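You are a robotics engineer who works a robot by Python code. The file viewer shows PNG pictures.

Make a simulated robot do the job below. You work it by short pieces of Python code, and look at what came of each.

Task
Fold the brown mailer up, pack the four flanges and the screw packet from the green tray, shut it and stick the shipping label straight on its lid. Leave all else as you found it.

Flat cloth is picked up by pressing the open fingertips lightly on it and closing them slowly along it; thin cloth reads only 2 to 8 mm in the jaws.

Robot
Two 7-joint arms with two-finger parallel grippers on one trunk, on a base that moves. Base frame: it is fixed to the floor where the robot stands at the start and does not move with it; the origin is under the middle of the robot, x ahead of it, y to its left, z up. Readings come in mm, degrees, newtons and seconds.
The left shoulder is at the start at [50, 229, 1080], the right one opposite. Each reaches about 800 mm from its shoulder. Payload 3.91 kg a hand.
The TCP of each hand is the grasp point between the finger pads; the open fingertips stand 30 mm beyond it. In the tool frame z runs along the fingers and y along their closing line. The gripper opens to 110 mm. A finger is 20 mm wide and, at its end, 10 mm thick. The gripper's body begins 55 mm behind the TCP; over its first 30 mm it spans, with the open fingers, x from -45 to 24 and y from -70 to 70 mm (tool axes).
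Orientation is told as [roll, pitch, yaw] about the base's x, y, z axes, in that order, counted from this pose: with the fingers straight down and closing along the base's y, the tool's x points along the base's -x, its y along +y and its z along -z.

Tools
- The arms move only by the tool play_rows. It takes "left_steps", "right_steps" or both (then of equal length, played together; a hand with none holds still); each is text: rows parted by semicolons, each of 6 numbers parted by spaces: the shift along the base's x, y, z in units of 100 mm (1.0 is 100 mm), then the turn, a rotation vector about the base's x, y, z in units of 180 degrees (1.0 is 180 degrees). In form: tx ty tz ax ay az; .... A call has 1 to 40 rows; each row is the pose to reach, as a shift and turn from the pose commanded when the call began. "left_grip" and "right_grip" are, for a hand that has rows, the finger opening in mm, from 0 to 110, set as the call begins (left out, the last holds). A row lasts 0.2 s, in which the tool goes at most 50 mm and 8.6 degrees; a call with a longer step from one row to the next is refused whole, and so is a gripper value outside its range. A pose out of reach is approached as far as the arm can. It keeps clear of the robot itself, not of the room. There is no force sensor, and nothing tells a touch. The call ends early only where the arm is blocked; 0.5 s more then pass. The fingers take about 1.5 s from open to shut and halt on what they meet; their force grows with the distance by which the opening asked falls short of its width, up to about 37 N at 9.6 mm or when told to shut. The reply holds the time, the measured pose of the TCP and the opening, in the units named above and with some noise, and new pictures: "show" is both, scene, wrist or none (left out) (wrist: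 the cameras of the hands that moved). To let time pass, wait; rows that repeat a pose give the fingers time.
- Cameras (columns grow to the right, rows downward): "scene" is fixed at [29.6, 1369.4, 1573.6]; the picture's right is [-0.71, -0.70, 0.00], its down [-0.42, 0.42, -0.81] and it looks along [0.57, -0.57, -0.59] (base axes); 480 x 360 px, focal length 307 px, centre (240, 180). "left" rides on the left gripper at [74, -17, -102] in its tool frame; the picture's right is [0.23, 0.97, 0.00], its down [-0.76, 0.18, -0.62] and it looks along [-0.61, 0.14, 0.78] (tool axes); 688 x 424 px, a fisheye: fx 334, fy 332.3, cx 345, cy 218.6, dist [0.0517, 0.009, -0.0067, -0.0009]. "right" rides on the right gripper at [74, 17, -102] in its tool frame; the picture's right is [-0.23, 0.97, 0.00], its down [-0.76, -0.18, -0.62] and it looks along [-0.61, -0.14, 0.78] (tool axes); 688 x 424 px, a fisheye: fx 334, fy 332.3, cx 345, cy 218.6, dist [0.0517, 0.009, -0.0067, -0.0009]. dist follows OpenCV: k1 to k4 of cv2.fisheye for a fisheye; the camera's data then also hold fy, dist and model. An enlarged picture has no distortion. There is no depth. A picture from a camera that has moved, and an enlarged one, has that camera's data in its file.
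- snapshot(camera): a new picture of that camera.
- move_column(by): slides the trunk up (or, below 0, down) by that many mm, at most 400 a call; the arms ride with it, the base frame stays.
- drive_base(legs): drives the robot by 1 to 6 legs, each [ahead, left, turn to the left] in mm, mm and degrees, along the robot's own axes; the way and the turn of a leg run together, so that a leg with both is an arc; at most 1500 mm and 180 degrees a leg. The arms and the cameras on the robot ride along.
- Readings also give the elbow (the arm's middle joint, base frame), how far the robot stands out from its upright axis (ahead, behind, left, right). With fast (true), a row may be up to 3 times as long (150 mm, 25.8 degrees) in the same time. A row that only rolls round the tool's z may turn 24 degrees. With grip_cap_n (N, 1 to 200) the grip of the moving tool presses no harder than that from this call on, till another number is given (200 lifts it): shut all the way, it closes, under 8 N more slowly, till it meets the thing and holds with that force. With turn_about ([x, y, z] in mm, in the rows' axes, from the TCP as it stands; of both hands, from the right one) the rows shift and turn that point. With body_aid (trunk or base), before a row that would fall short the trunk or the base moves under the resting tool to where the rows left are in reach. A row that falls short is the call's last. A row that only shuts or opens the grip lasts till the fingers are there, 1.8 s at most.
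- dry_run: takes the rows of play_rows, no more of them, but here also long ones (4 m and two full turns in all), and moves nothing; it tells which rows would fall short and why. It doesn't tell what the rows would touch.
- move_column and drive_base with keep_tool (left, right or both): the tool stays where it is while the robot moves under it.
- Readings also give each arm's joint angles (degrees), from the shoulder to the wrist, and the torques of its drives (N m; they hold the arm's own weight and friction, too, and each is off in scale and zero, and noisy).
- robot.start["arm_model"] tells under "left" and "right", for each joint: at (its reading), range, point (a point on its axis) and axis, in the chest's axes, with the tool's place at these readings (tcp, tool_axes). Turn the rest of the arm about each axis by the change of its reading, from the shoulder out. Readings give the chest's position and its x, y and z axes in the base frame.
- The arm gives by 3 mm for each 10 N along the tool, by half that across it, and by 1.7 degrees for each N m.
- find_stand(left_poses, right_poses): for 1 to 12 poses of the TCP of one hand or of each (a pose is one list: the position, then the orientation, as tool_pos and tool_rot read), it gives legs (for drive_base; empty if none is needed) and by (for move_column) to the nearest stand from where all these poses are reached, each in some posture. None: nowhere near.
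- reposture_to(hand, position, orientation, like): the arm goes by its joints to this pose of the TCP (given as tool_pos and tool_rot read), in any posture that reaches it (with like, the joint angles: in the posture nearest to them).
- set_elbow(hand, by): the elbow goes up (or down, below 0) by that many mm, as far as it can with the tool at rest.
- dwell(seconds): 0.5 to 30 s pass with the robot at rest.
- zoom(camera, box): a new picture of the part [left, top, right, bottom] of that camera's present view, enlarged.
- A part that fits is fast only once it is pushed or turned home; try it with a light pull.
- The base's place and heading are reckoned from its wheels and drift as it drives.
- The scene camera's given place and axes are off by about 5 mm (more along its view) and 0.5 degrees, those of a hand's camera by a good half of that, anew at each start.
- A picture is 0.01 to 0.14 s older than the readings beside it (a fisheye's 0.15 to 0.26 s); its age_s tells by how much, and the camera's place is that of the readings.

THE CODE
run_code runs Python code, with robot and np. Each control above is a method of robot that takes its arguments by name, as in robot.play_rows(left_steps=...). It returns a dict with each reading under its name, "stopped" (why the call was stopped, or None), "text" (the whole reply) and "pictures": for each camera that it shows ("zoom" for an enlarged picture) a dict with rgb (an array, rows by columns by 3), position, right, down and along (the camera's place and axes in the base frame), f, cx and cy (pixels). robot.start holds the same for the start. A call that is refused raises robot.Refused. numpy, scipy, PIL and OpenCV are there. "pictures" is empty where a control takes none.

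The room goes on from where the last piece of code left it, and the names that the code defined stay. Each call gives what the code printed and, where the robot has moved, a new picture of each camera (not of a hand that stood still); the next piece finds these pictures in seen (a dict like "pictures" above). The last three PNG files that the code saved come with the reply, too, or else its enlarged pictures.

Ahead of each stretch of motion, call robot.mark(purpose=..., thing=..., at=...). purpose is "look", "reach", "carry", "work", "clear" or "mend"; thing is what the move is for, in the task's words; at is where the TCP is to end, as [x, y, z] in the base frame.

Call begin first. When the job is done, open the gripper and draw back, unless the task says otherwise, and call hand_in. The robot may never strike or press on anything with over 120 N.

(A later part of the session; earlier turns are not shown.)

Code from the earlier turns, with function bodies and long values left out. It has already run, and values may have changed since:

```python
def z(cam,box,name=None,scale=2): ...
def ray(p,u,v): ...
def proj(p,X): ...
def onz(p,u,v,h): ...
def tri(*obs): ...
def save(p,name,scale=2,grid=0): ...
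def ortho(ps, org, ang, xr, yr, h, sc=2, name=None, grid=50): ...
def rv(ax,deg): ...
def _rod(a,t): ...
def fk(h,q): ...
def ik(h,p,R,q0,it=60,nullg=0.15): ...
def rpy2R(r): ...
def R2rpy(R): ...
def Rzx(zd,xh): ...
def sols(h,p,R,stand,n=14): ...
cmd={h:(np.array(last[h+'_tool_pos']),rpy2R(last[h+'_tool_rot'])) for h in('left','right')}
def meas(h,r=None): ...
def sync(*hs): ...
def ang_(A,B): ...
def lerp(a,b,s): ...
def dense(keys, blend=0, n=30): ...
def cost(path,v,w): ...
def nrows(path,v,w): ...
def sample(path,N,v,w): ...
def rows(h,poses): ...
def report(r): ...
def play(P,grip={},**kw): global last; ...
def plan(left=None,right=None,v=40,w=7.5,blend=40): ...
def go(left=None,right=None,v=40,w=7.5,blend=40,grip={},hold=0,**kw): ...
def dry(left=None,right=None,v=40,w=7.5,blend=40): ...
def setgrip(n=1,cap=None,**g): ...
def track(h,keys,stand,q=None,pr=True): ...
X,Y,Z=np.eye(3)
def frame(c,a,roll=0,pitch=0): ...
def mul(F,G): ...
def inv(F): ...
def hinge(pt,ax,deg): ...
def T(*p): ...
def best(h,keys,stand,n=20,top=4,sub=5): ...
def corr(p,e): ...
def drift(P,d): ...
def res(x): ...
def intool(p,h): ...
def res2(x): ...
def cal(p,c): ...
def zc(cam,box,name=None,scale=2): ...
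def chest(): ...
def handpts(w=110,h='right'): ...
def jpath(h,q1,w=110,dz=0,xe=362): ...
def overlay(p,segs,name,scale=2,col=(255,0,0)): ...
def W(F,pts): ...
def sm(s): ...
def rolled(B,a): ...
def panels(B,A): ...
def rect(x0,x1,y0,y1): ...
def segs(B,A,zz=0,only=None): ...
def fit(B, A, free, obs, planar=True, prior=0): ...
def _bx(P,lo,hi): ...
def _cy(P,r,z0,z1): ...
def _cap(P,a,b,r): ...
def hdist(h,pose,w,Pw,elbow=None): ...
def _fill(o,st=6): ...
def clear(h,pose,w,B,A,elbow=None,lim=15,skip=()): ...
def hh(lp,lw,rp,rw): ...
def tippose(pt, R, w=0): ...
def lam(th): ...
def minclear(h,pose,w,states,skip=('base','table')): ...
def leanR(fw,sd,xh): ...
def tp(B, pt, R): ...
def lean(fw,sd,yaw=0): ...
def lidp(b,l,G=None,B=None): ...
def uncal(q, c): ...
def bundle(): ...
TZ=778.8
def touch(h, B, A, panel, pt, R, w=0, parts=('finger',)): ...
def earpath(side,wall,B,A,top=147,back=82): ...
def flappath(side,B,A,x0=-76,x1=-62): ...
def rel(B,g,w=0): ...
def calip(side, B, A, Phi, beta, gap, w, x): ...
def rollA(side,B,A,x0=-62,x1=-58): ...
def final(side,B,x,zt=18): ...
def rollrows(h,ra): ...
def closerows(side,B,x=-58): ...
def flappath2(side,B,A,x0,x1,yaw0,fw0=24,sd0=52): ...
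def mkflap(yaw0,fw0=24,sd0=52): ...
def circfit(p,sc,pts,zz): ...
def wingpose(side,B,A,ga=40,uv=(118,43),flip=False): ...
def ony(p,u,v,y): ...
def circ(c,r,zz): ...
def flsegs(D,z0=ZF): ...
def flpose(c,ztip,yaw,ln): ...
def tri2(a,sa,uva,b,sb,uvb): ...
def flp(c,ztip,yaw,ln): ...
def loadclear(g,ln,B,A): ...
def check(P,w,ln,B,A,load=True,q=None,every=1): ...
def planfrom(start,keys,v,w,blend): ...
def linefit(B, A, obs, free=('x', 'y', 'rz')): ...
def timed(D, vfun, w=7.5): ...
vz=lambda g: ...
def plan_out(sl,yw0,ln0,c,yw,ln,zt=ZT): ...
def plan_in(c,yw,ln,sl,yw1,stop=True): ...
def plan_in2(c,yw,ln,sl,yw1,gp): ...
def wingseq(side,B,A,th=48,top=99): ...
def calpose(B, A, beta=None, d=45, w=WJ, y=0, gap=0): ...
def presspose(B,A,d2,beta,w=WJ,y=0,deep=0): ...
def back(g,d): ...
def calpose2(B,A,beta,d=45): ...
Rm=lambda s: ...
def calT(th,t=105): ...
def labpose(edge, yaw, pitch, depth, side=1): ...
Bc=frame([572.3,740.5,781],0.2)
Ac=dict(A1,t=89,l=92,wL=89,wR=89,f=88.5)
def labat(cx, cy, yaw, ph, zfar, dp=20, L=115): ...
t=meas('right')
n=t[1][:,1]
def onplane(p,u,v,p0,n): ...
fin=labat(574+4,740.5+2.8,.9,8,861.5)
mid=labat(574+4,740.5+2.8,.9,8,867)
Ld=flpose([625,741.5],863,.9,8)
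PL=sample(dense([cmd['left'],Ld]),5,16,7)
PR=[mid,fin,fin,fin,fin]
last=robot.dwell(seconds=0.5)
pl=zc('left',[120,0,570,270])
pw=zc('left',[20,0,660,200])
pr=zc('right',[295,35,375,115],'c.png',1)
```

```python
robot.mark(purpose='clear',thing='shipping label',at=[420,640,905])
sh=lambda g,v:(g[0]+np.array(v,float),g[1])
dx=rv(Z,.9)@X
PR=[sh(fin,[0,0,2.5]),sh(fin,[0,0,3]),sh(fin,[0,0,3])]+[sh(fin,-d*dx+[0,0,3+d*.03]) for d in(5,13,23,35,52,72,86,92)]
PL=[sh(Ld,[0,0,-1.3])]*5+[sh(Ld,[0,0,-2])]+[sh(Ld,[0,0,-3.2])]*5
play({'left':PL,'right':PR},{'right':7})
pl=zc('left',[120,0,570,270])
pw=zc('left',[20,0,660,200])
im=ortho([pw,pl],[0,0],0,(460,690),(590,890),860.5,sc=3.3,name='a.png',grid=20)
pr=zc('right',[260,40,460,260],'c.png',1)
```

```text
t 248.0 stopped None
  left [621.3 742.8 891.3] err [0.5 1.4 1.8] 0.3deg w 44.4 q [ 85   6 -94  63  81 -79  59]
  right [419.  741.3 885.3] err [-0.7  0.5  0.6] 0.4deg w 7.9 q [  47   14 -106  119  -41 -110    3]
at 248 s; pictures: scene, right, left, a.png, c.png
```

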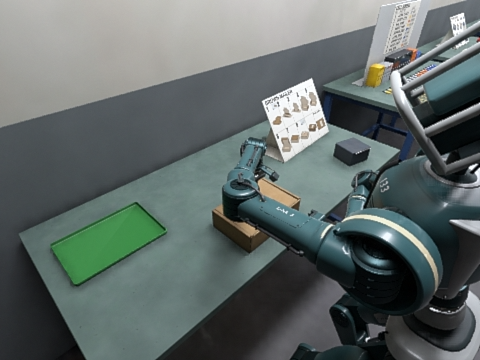

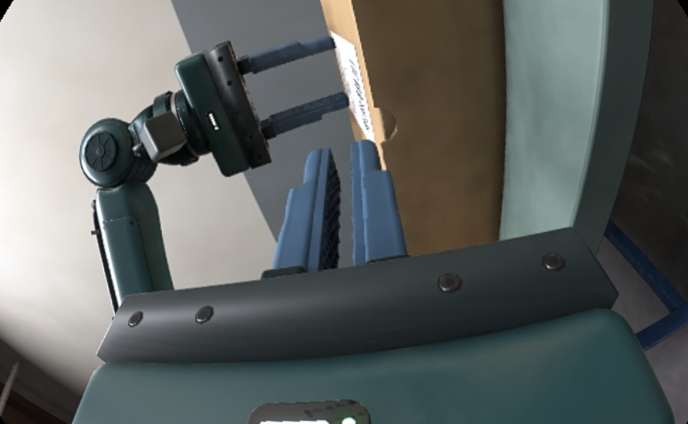

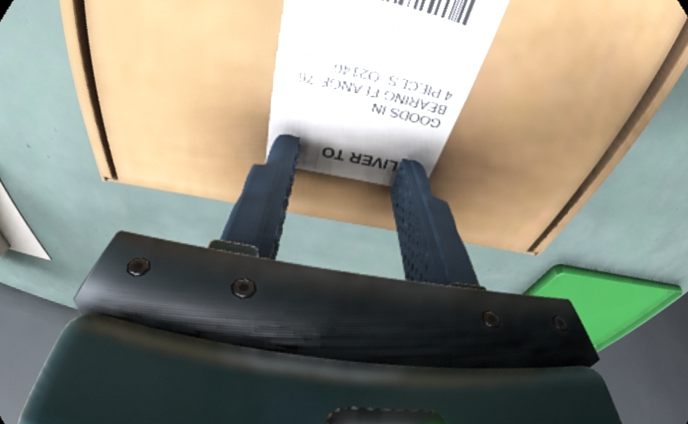

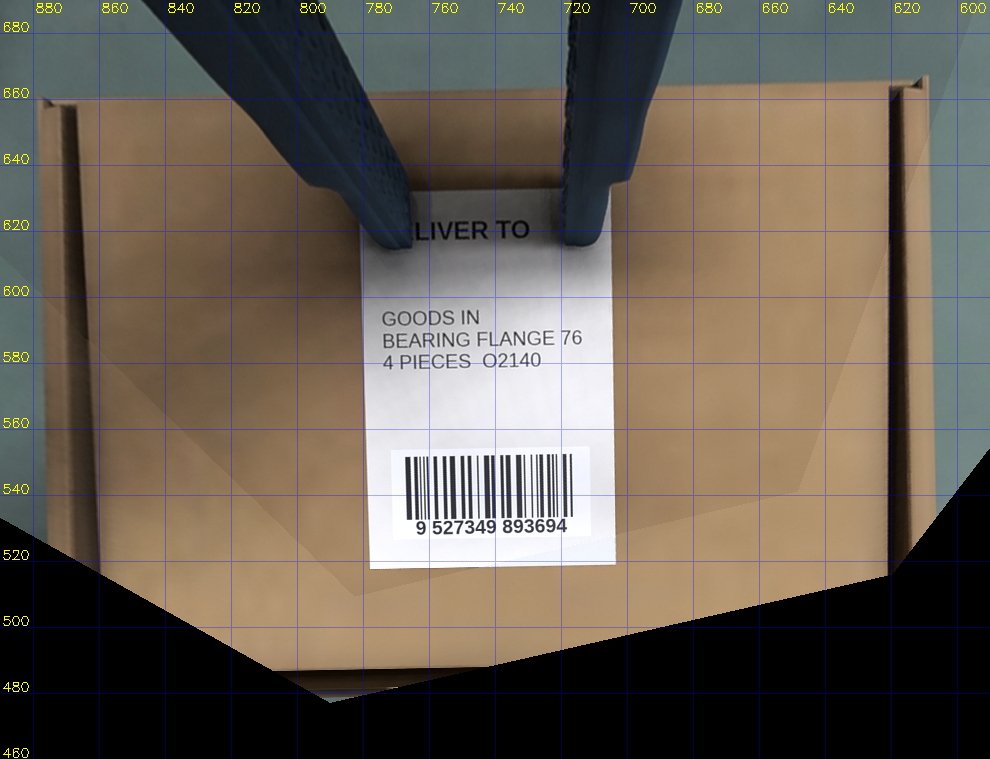

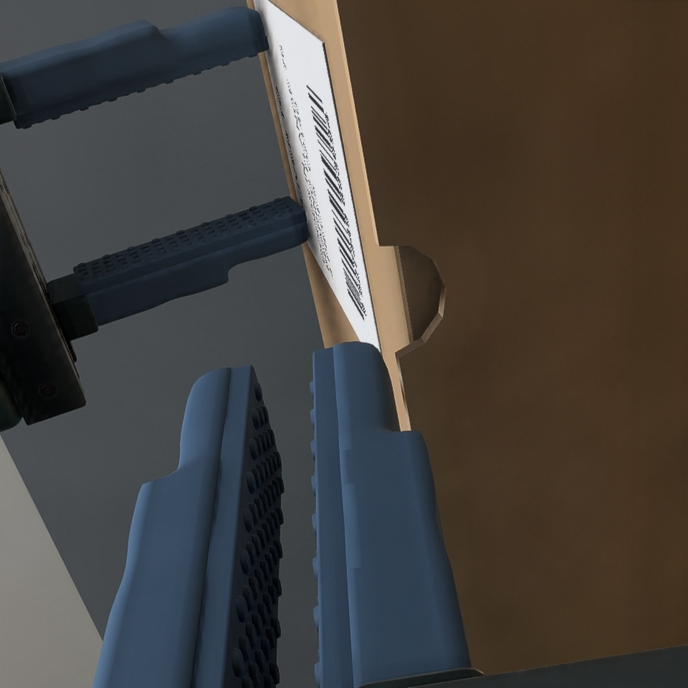

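```python
pp=lambda x,zz:flpose([x,742+(x-575)*.017],zz,.9,8)
PL=[pp(625,857),pp(625,855.5),pp(625,855.5),pp(625,855.5),pp(625,862),pp(618,869),pp(592,870),pp(580,865),pp(580,857),pp(580,854),pp(580,854),pp(580,854),pp(580,861),pp(573,868),pp(547,869),pp(536,864),pp(536,856),pp(536,853),pp(536,853),pp(536,853)]
c=cmd['right'];Rrest=(np.array([420,560,925.]),rv(Y,17)@c[1])
PR=sample(dense([c,Rrest]),8,30,7);PR+=[Rrest]*(len(PL)-len(PR))
print(min(hh(a,44,b,70) for a,b in zip(PL,PR)),min(min(clear('right',b,70,Bc,Ac,lim=60).values() or [60]) for b in PR))
r=robot.dry_run(left_steps=rows('left',PL),right_steps=rows('right',PR));print(r['text'][:200])
if 'every row' in r['text']:
    robot.mark(purpose='work',thing='shipping label, pressed onto the lid',at=[round(float(x)) for x in PL[-1][0]])
    play({'left':PL,'right':PR},{'right':70})
    print(last['left_joint torques'])
    pl=zc('left',[120,0,570,270])
    pw=zc('left',[20,0,660,200])
    im=ortho([pw,pl],[0,0],0,(460,690),(590,890),859.5,sc=3.3,name='a.png',grid=20)
```

```text
65 36
right hand would fall short: row 6, 7, 8, 9, 10, 11, 12, 13, 14, 15, 16, 17, 18, 19, 20 (row 6: joint 4 at its end (1 is at the shoulder); short by 9.0 mm and 1.0 degrees; the last pose is in reach wi
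at 248 s; pictures: scene
```

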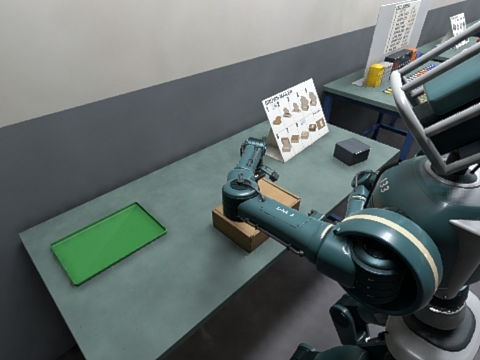

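```python
Rrest=(np.array([410,640,885.]),rv(Y,4)@c[1])
PR=sample(dense([c,Rrest]),5,30,7);PR+=[Rrest]*(len(PL)-len(PR))
print(min(hh(a,44,b,70) for a,b in zip(PL,PR)),min(min(clear('right',b,70,Bc,Ac,lim=60).values() or [60]) for b in PR))
r=robot.dry_run(left_steps=rows('left',PL),right_steps=rows('right',PR));print(r['text'][:200])
if 'every row' in r['text']:
    robot.mark(purpose='work',thing='shipping label, pressed onto the lid',at=[round(float(x)) for x in PL[-1][0]])
    play({'left':PL,'right':PR},{'right':70})
    print(last['left_joint torques'])
    pl=zc('left',[120,0,570,270])
    pw=zc('left',[20,0,660,200])
    im=ortho([pw,pl],[0,0],0,(460,690),(590,890),859.5,sc=3.3,name='a.png',grid=20)
```

```text
62 37
every row is in reach
t 252.5 stopped None
  left [531.6 741.5 887.9] err [-0.2  0.2  5.2] 0.3deg w 44.4 q [ 86  14 -96  89  78 -81  77]
  right [409.7 639.8 886.5] err [-0.3 -0.2  1.5] 0.1deg w 69.9 q [ 38  37 -99 134 -46 -98   0]
[8.43, -2.09, 2.76, -1.27, 0.2, 0.92, -0.08]
at 253 s; pictures: scene, right, left, a.png
```

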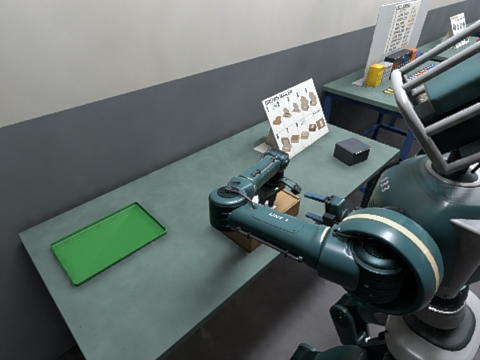

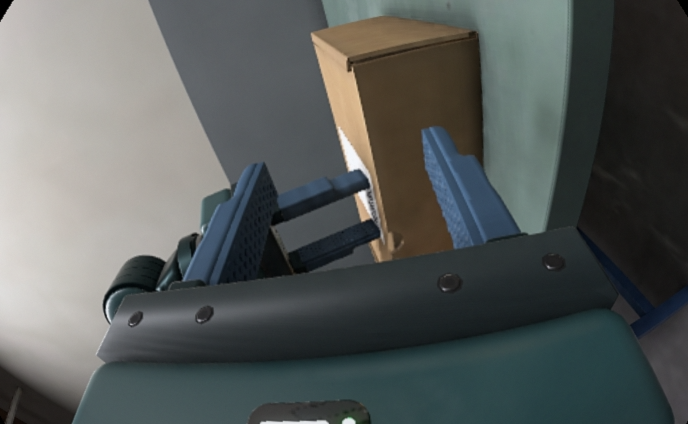

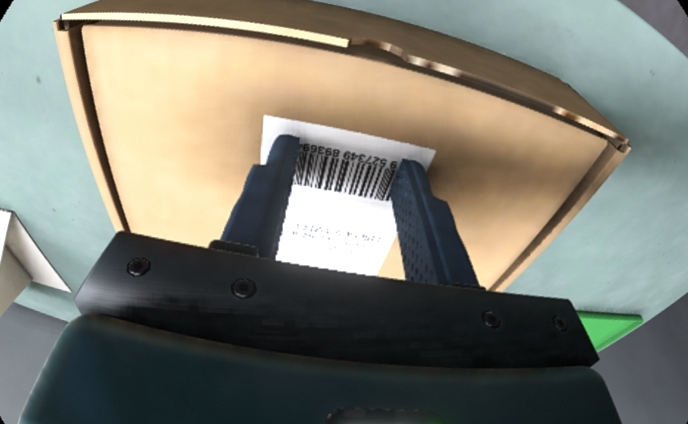

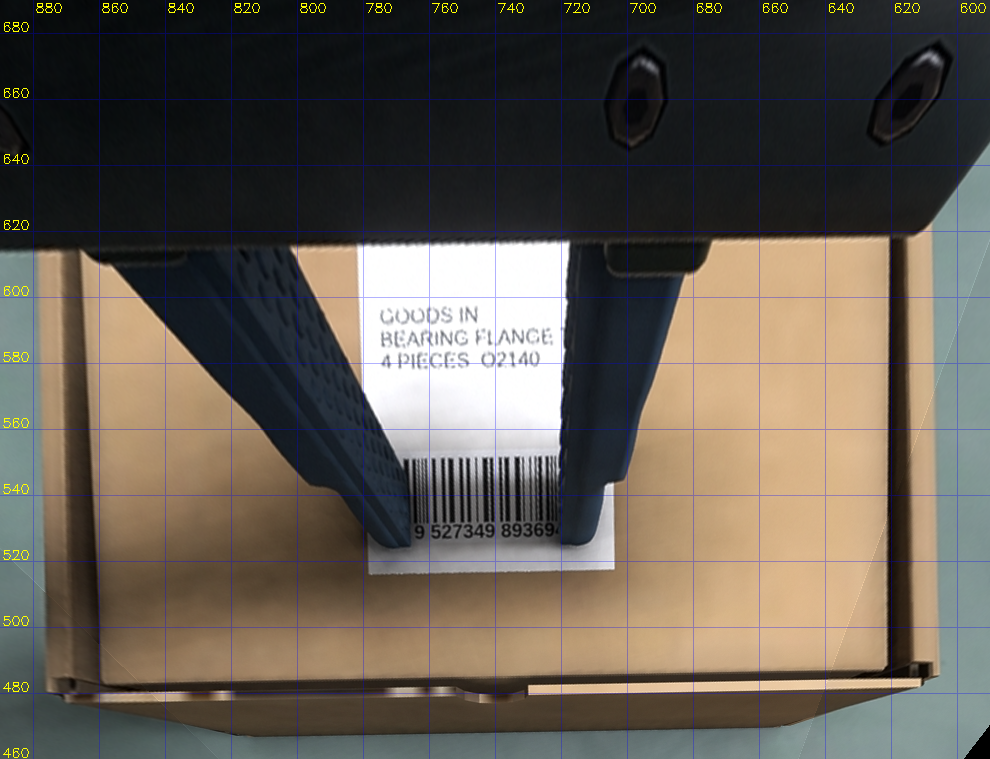

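```python
PL=[pp(537,856),pp(540,856.2),pp(543,856.3),pp(545,857),pp(546,866),pp(546,890),pp(544,915),pp(542,925),pp(542,925),pp(542,925)]
play({'left':PL})
pl=zc('left',[120,0,570,300])
pw=zc('left',[20,0,660,200])
im=ortho([pw,pl],[0,0],0,(460,690),(590,890),859.5,sc=3.3,name='a.png',grid=20)
pr=zc('right',[290,0,500,270],'c.png',1)
```

```text
t 254.7 stopped None
  left [540.1 741.8 953.6] err [ 2.3  0.4 -1.1] 0.4deg w 44.4 q [ 92  14 -92  88  84 -86  75]
  right [411.3 640.6 885.6] err [1.3 0.6 0.6] 0.2deg w 69.9 q [ 37  37 -99 133 -46 -98   0]
at 255 s; pictures: scene, left, a.png, c.png
```

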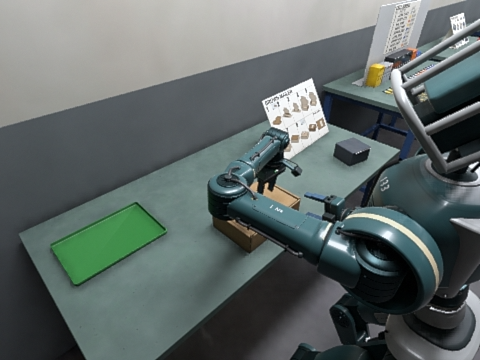

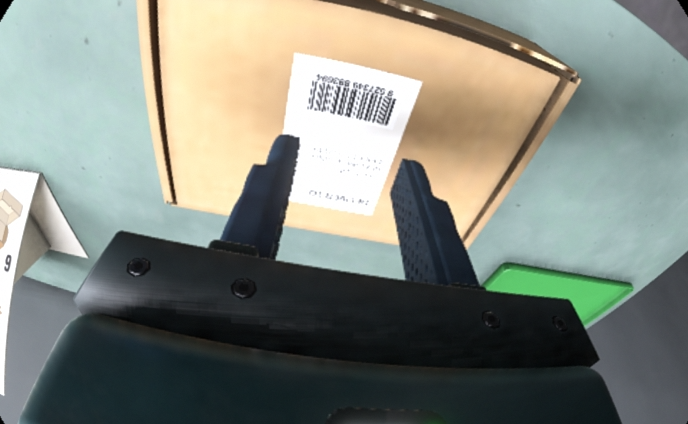

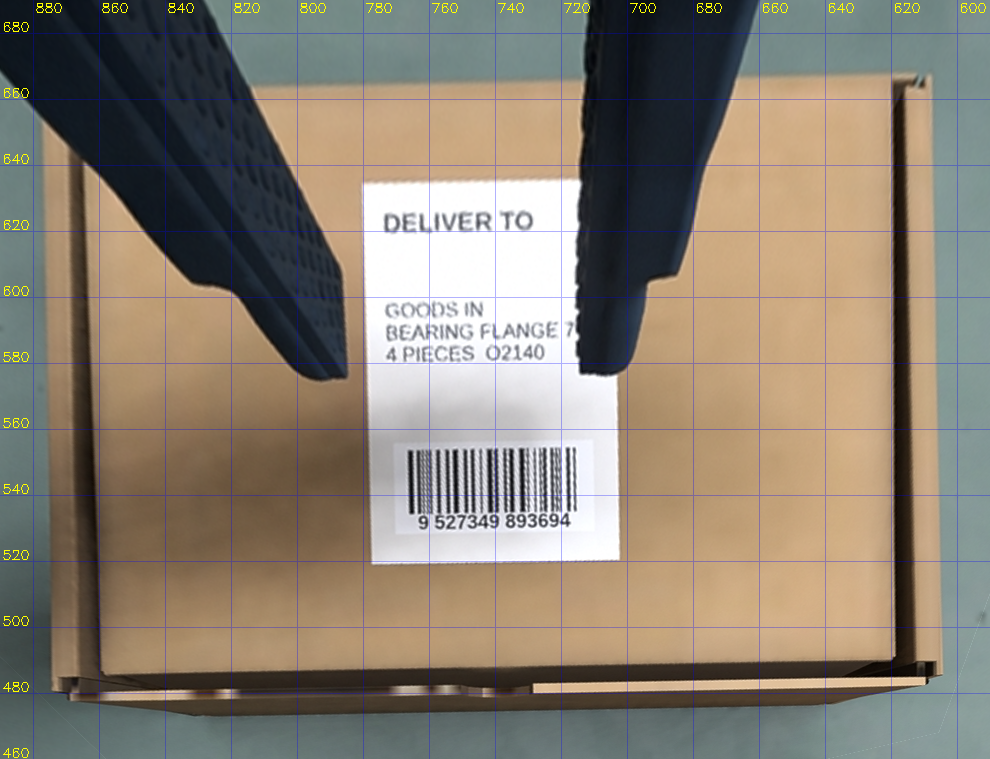

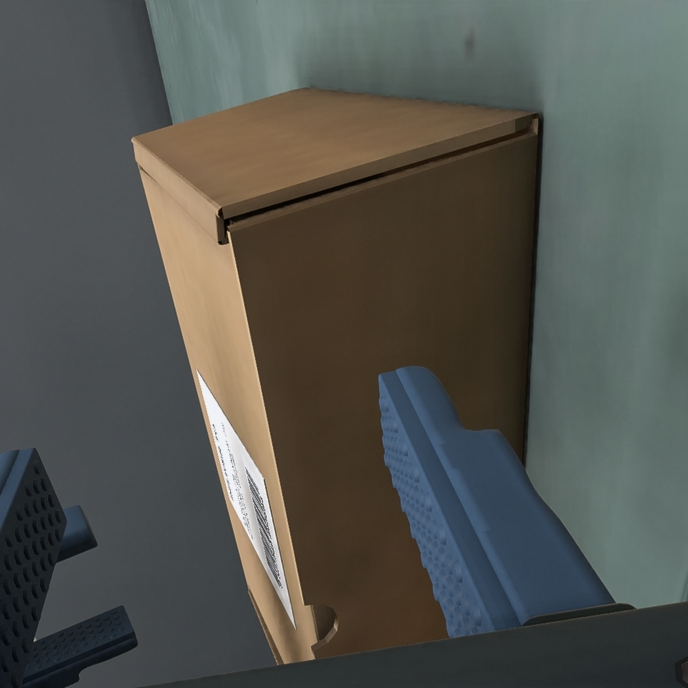

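```python
Lrest=(np.array([440,990,1000.]),lean(20,0))
robot.mark(purpose='clear',thing='packed and labelled mailer',at=[440,990,1000])
P=plan([Lrest],None,42,7)['left'];print(robot.dry_run(left_steps=rows('left',P))['text'][:100])
play({'left':P+[P[-1]]},{'left':80})
ps=zc('scene',[205,170,305,245],'b.png',2)
im=ortho([ps],[0,0],0,(460,690),(590,890),859.5,sc=3.3,name='a.png',grid=20)
pt9=zc('scene',[45,190,175,290],'c.png',2)
print([onz(pt9,u/2,v/2,TZ+14)[:2].round() for u,v in[(45,395),(668,82),(895,290),(232,690)]])
```

```text
every row is in reach
t 256.7 stopped None
  left [441.  988.7 997.9] err [ 1.  -1.3 -2.1] 0.3deg w 80.2 q [ 99  70 -92 134  79 -84  65]
  right [411.3 640.5 885.4] err [1.3 0.5 0.4] 0.1deg w 69.9 q [ 37  37 -99 133 -46 -98   0]
[array([ 968., 1328.]), array([ 967., 1010.]), array([ 749., 1011.]), array([ 749., 1329.])]
at 257 s; pictures: scene, left, b.png, a.png, c.png
```

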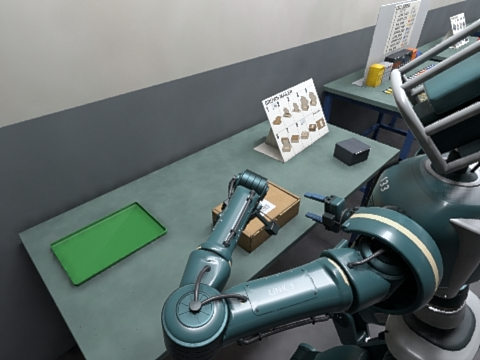

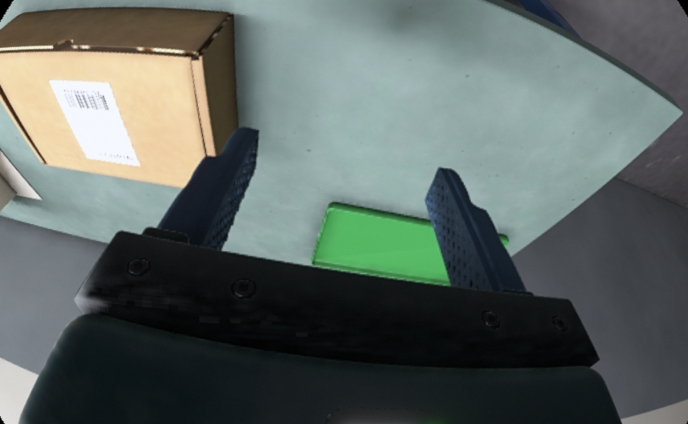

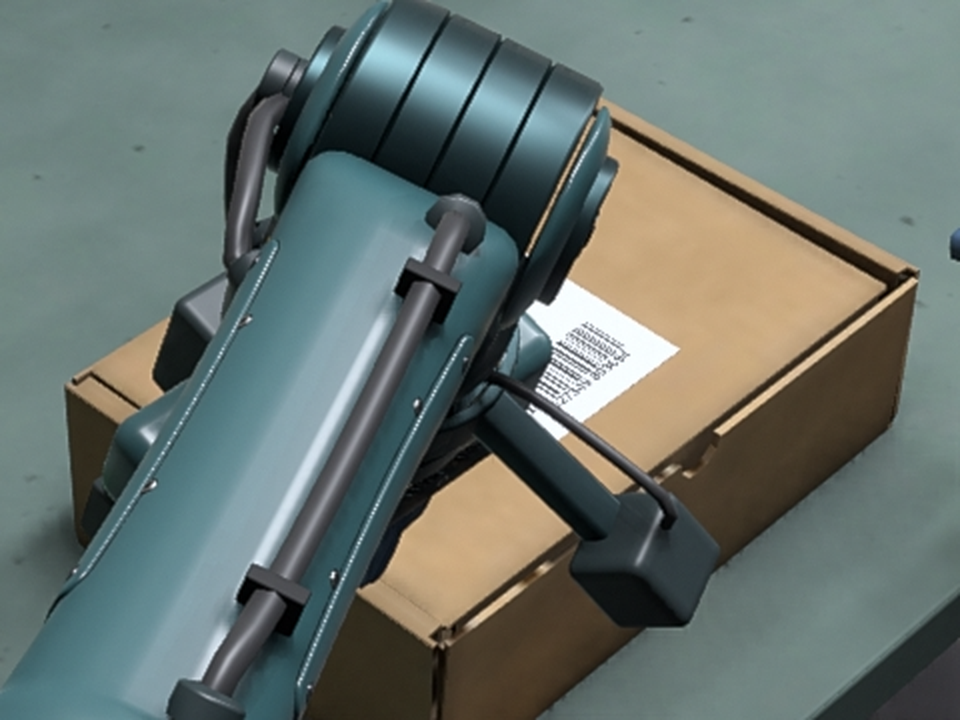

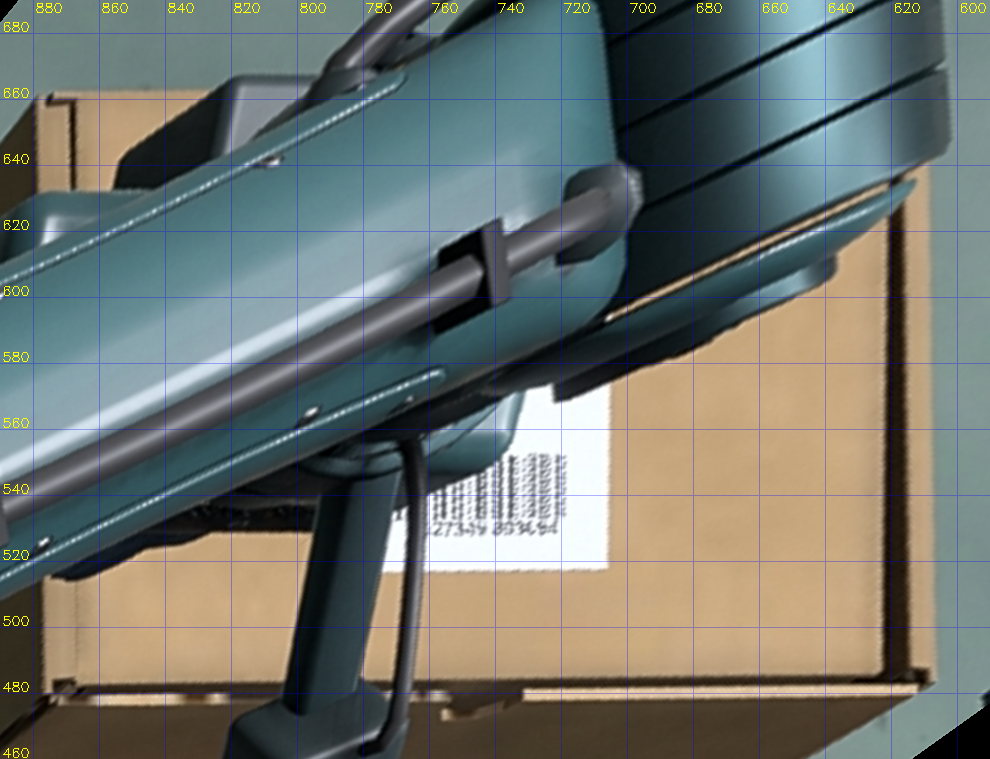

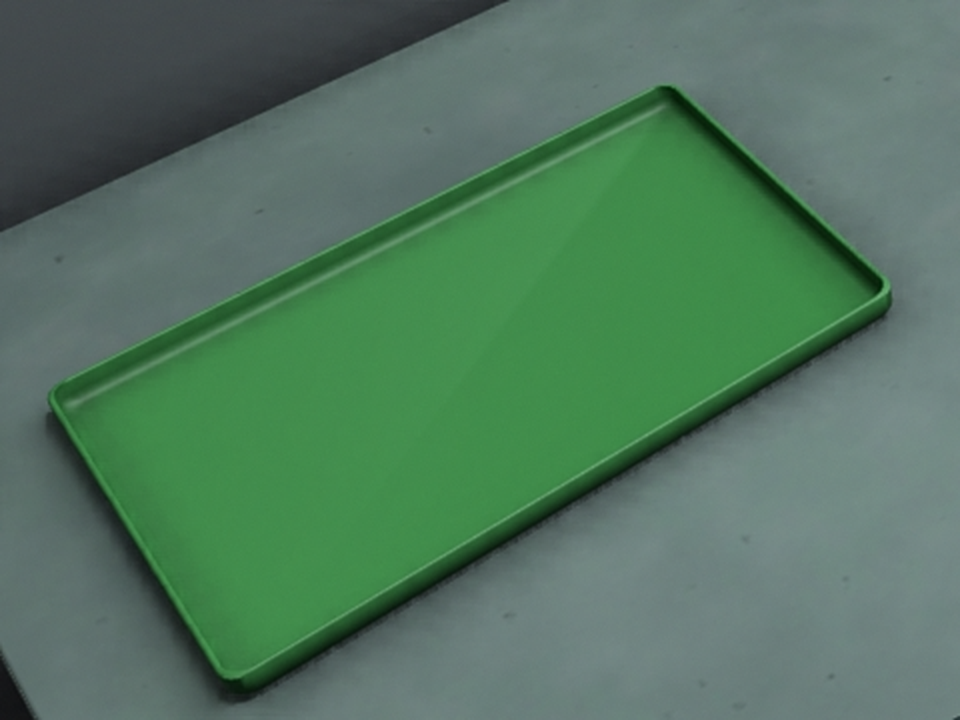

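```python
Rr=(np.array([378,560,868.]),cmd['right'][1])
P=plan(None,[Rr],30,7)['right'];r=robot.dry_run(right_steps=rows('right',P));print(r['text'][:150])
if 'every row' in r['text']:
    robot.mark(purpose='clear',thing='packed and labelled mailer',at=[378,560,868])
    play({'right':P})
last=robot.dwell(seconds=3);report(last)
pl=zc('left',[0,0,260,210],'b.png',1)
im=ortho([pl],[0,0],0,(460,690),(590,890),859.5,sc=3.3,name='a.png',grid=20)
pr=zc('right',[300,60,520,280],'c.png',1)
```

```text
every row is in reach
t 258.0 stopped None
  left [440.9 988.6 997.4] err [ 0.9 -1.4 -2.6] 0.3deg w 80.2 q [ 99  70 -92 134  79 -84  65]
  right [379.4 558.8 867.7] err [ 1.4 -1.2 -0.3] 0.2deg w 69.9 q [  34   56 -105  138  -56  -91   12]
t 261.0 stopped None
  left [441.1 988.7 997.5] err [ 1.1 -1.3 -2.5] 0.3deg w 80.2 q [ 99  70 -92 134  79 -84  65]
  right [379.7 559.1 867.5] err [ 1.7 -0.9 -0.5] 0.1deg w 69.9 q [  34   56 -105  138  -56  -91   12]
at 261 s; pictures: scene, right, b.png, a.png, c.png
```

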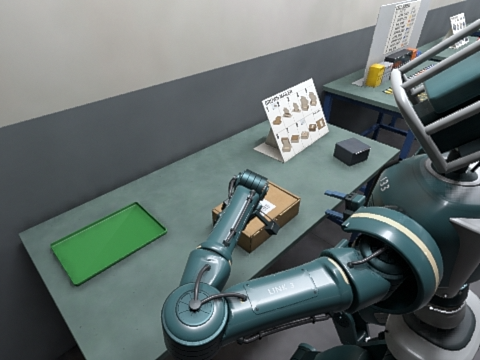

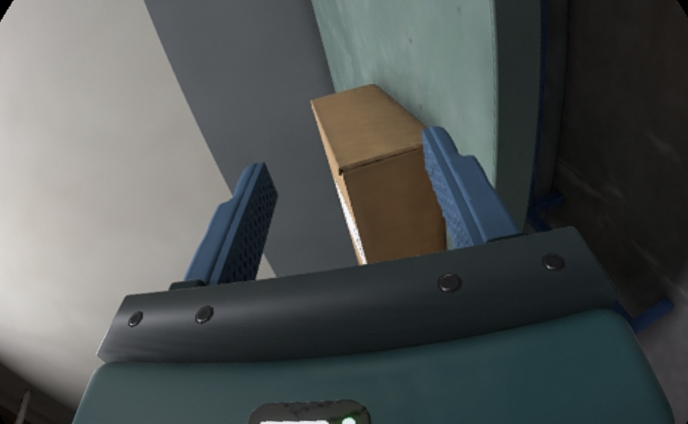

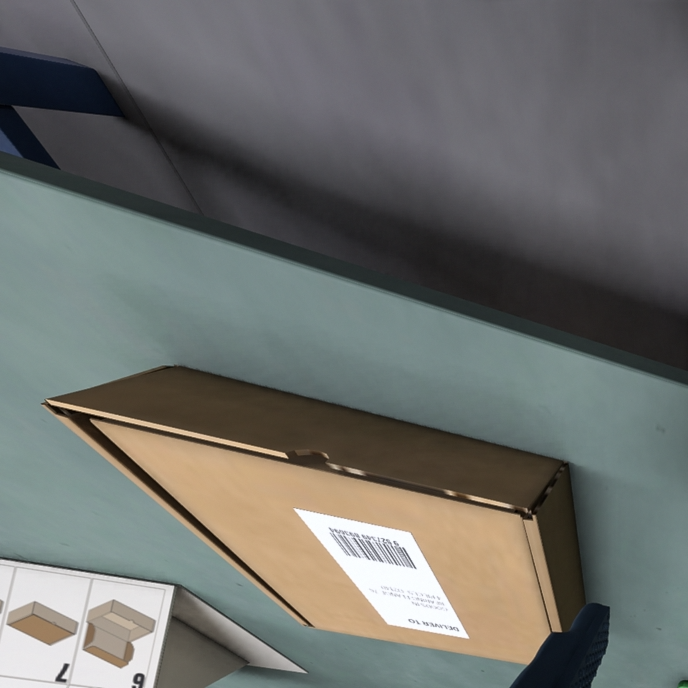

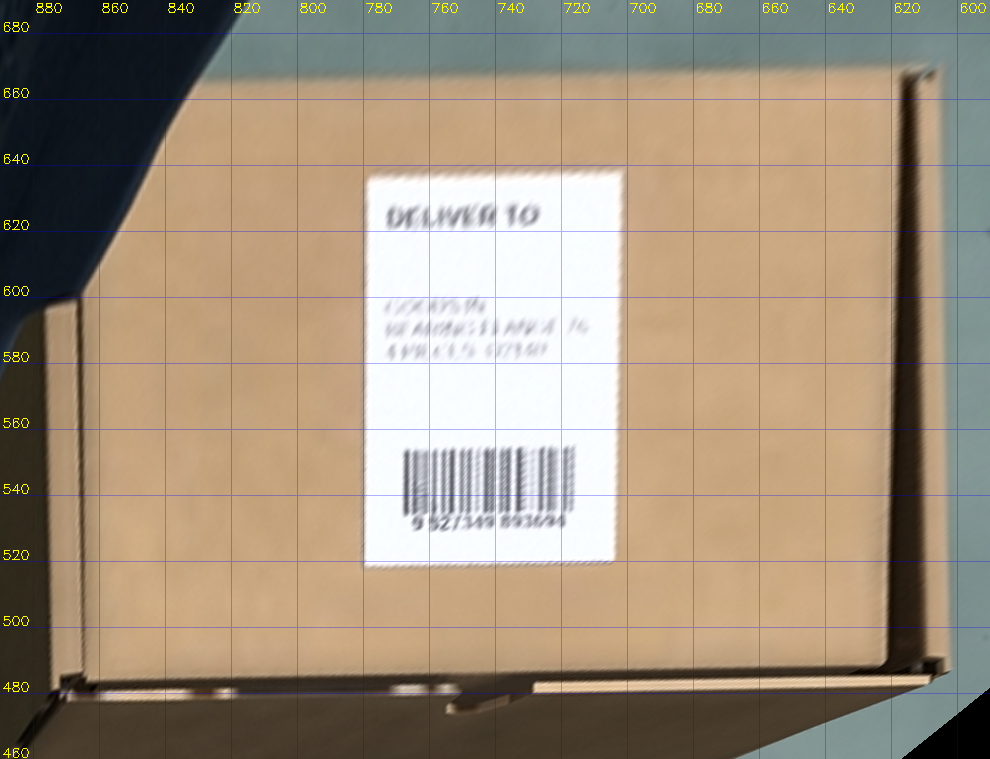

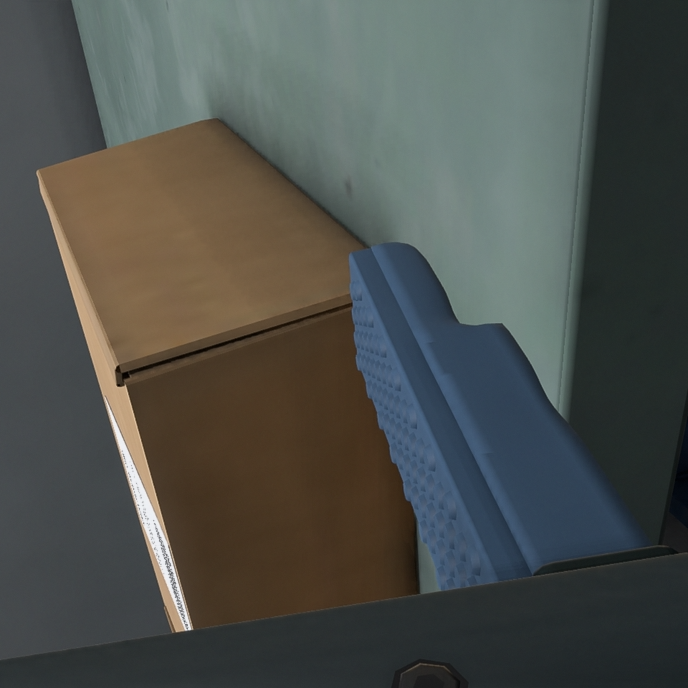

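Request:
hand_in()

```text
Handed in.
```

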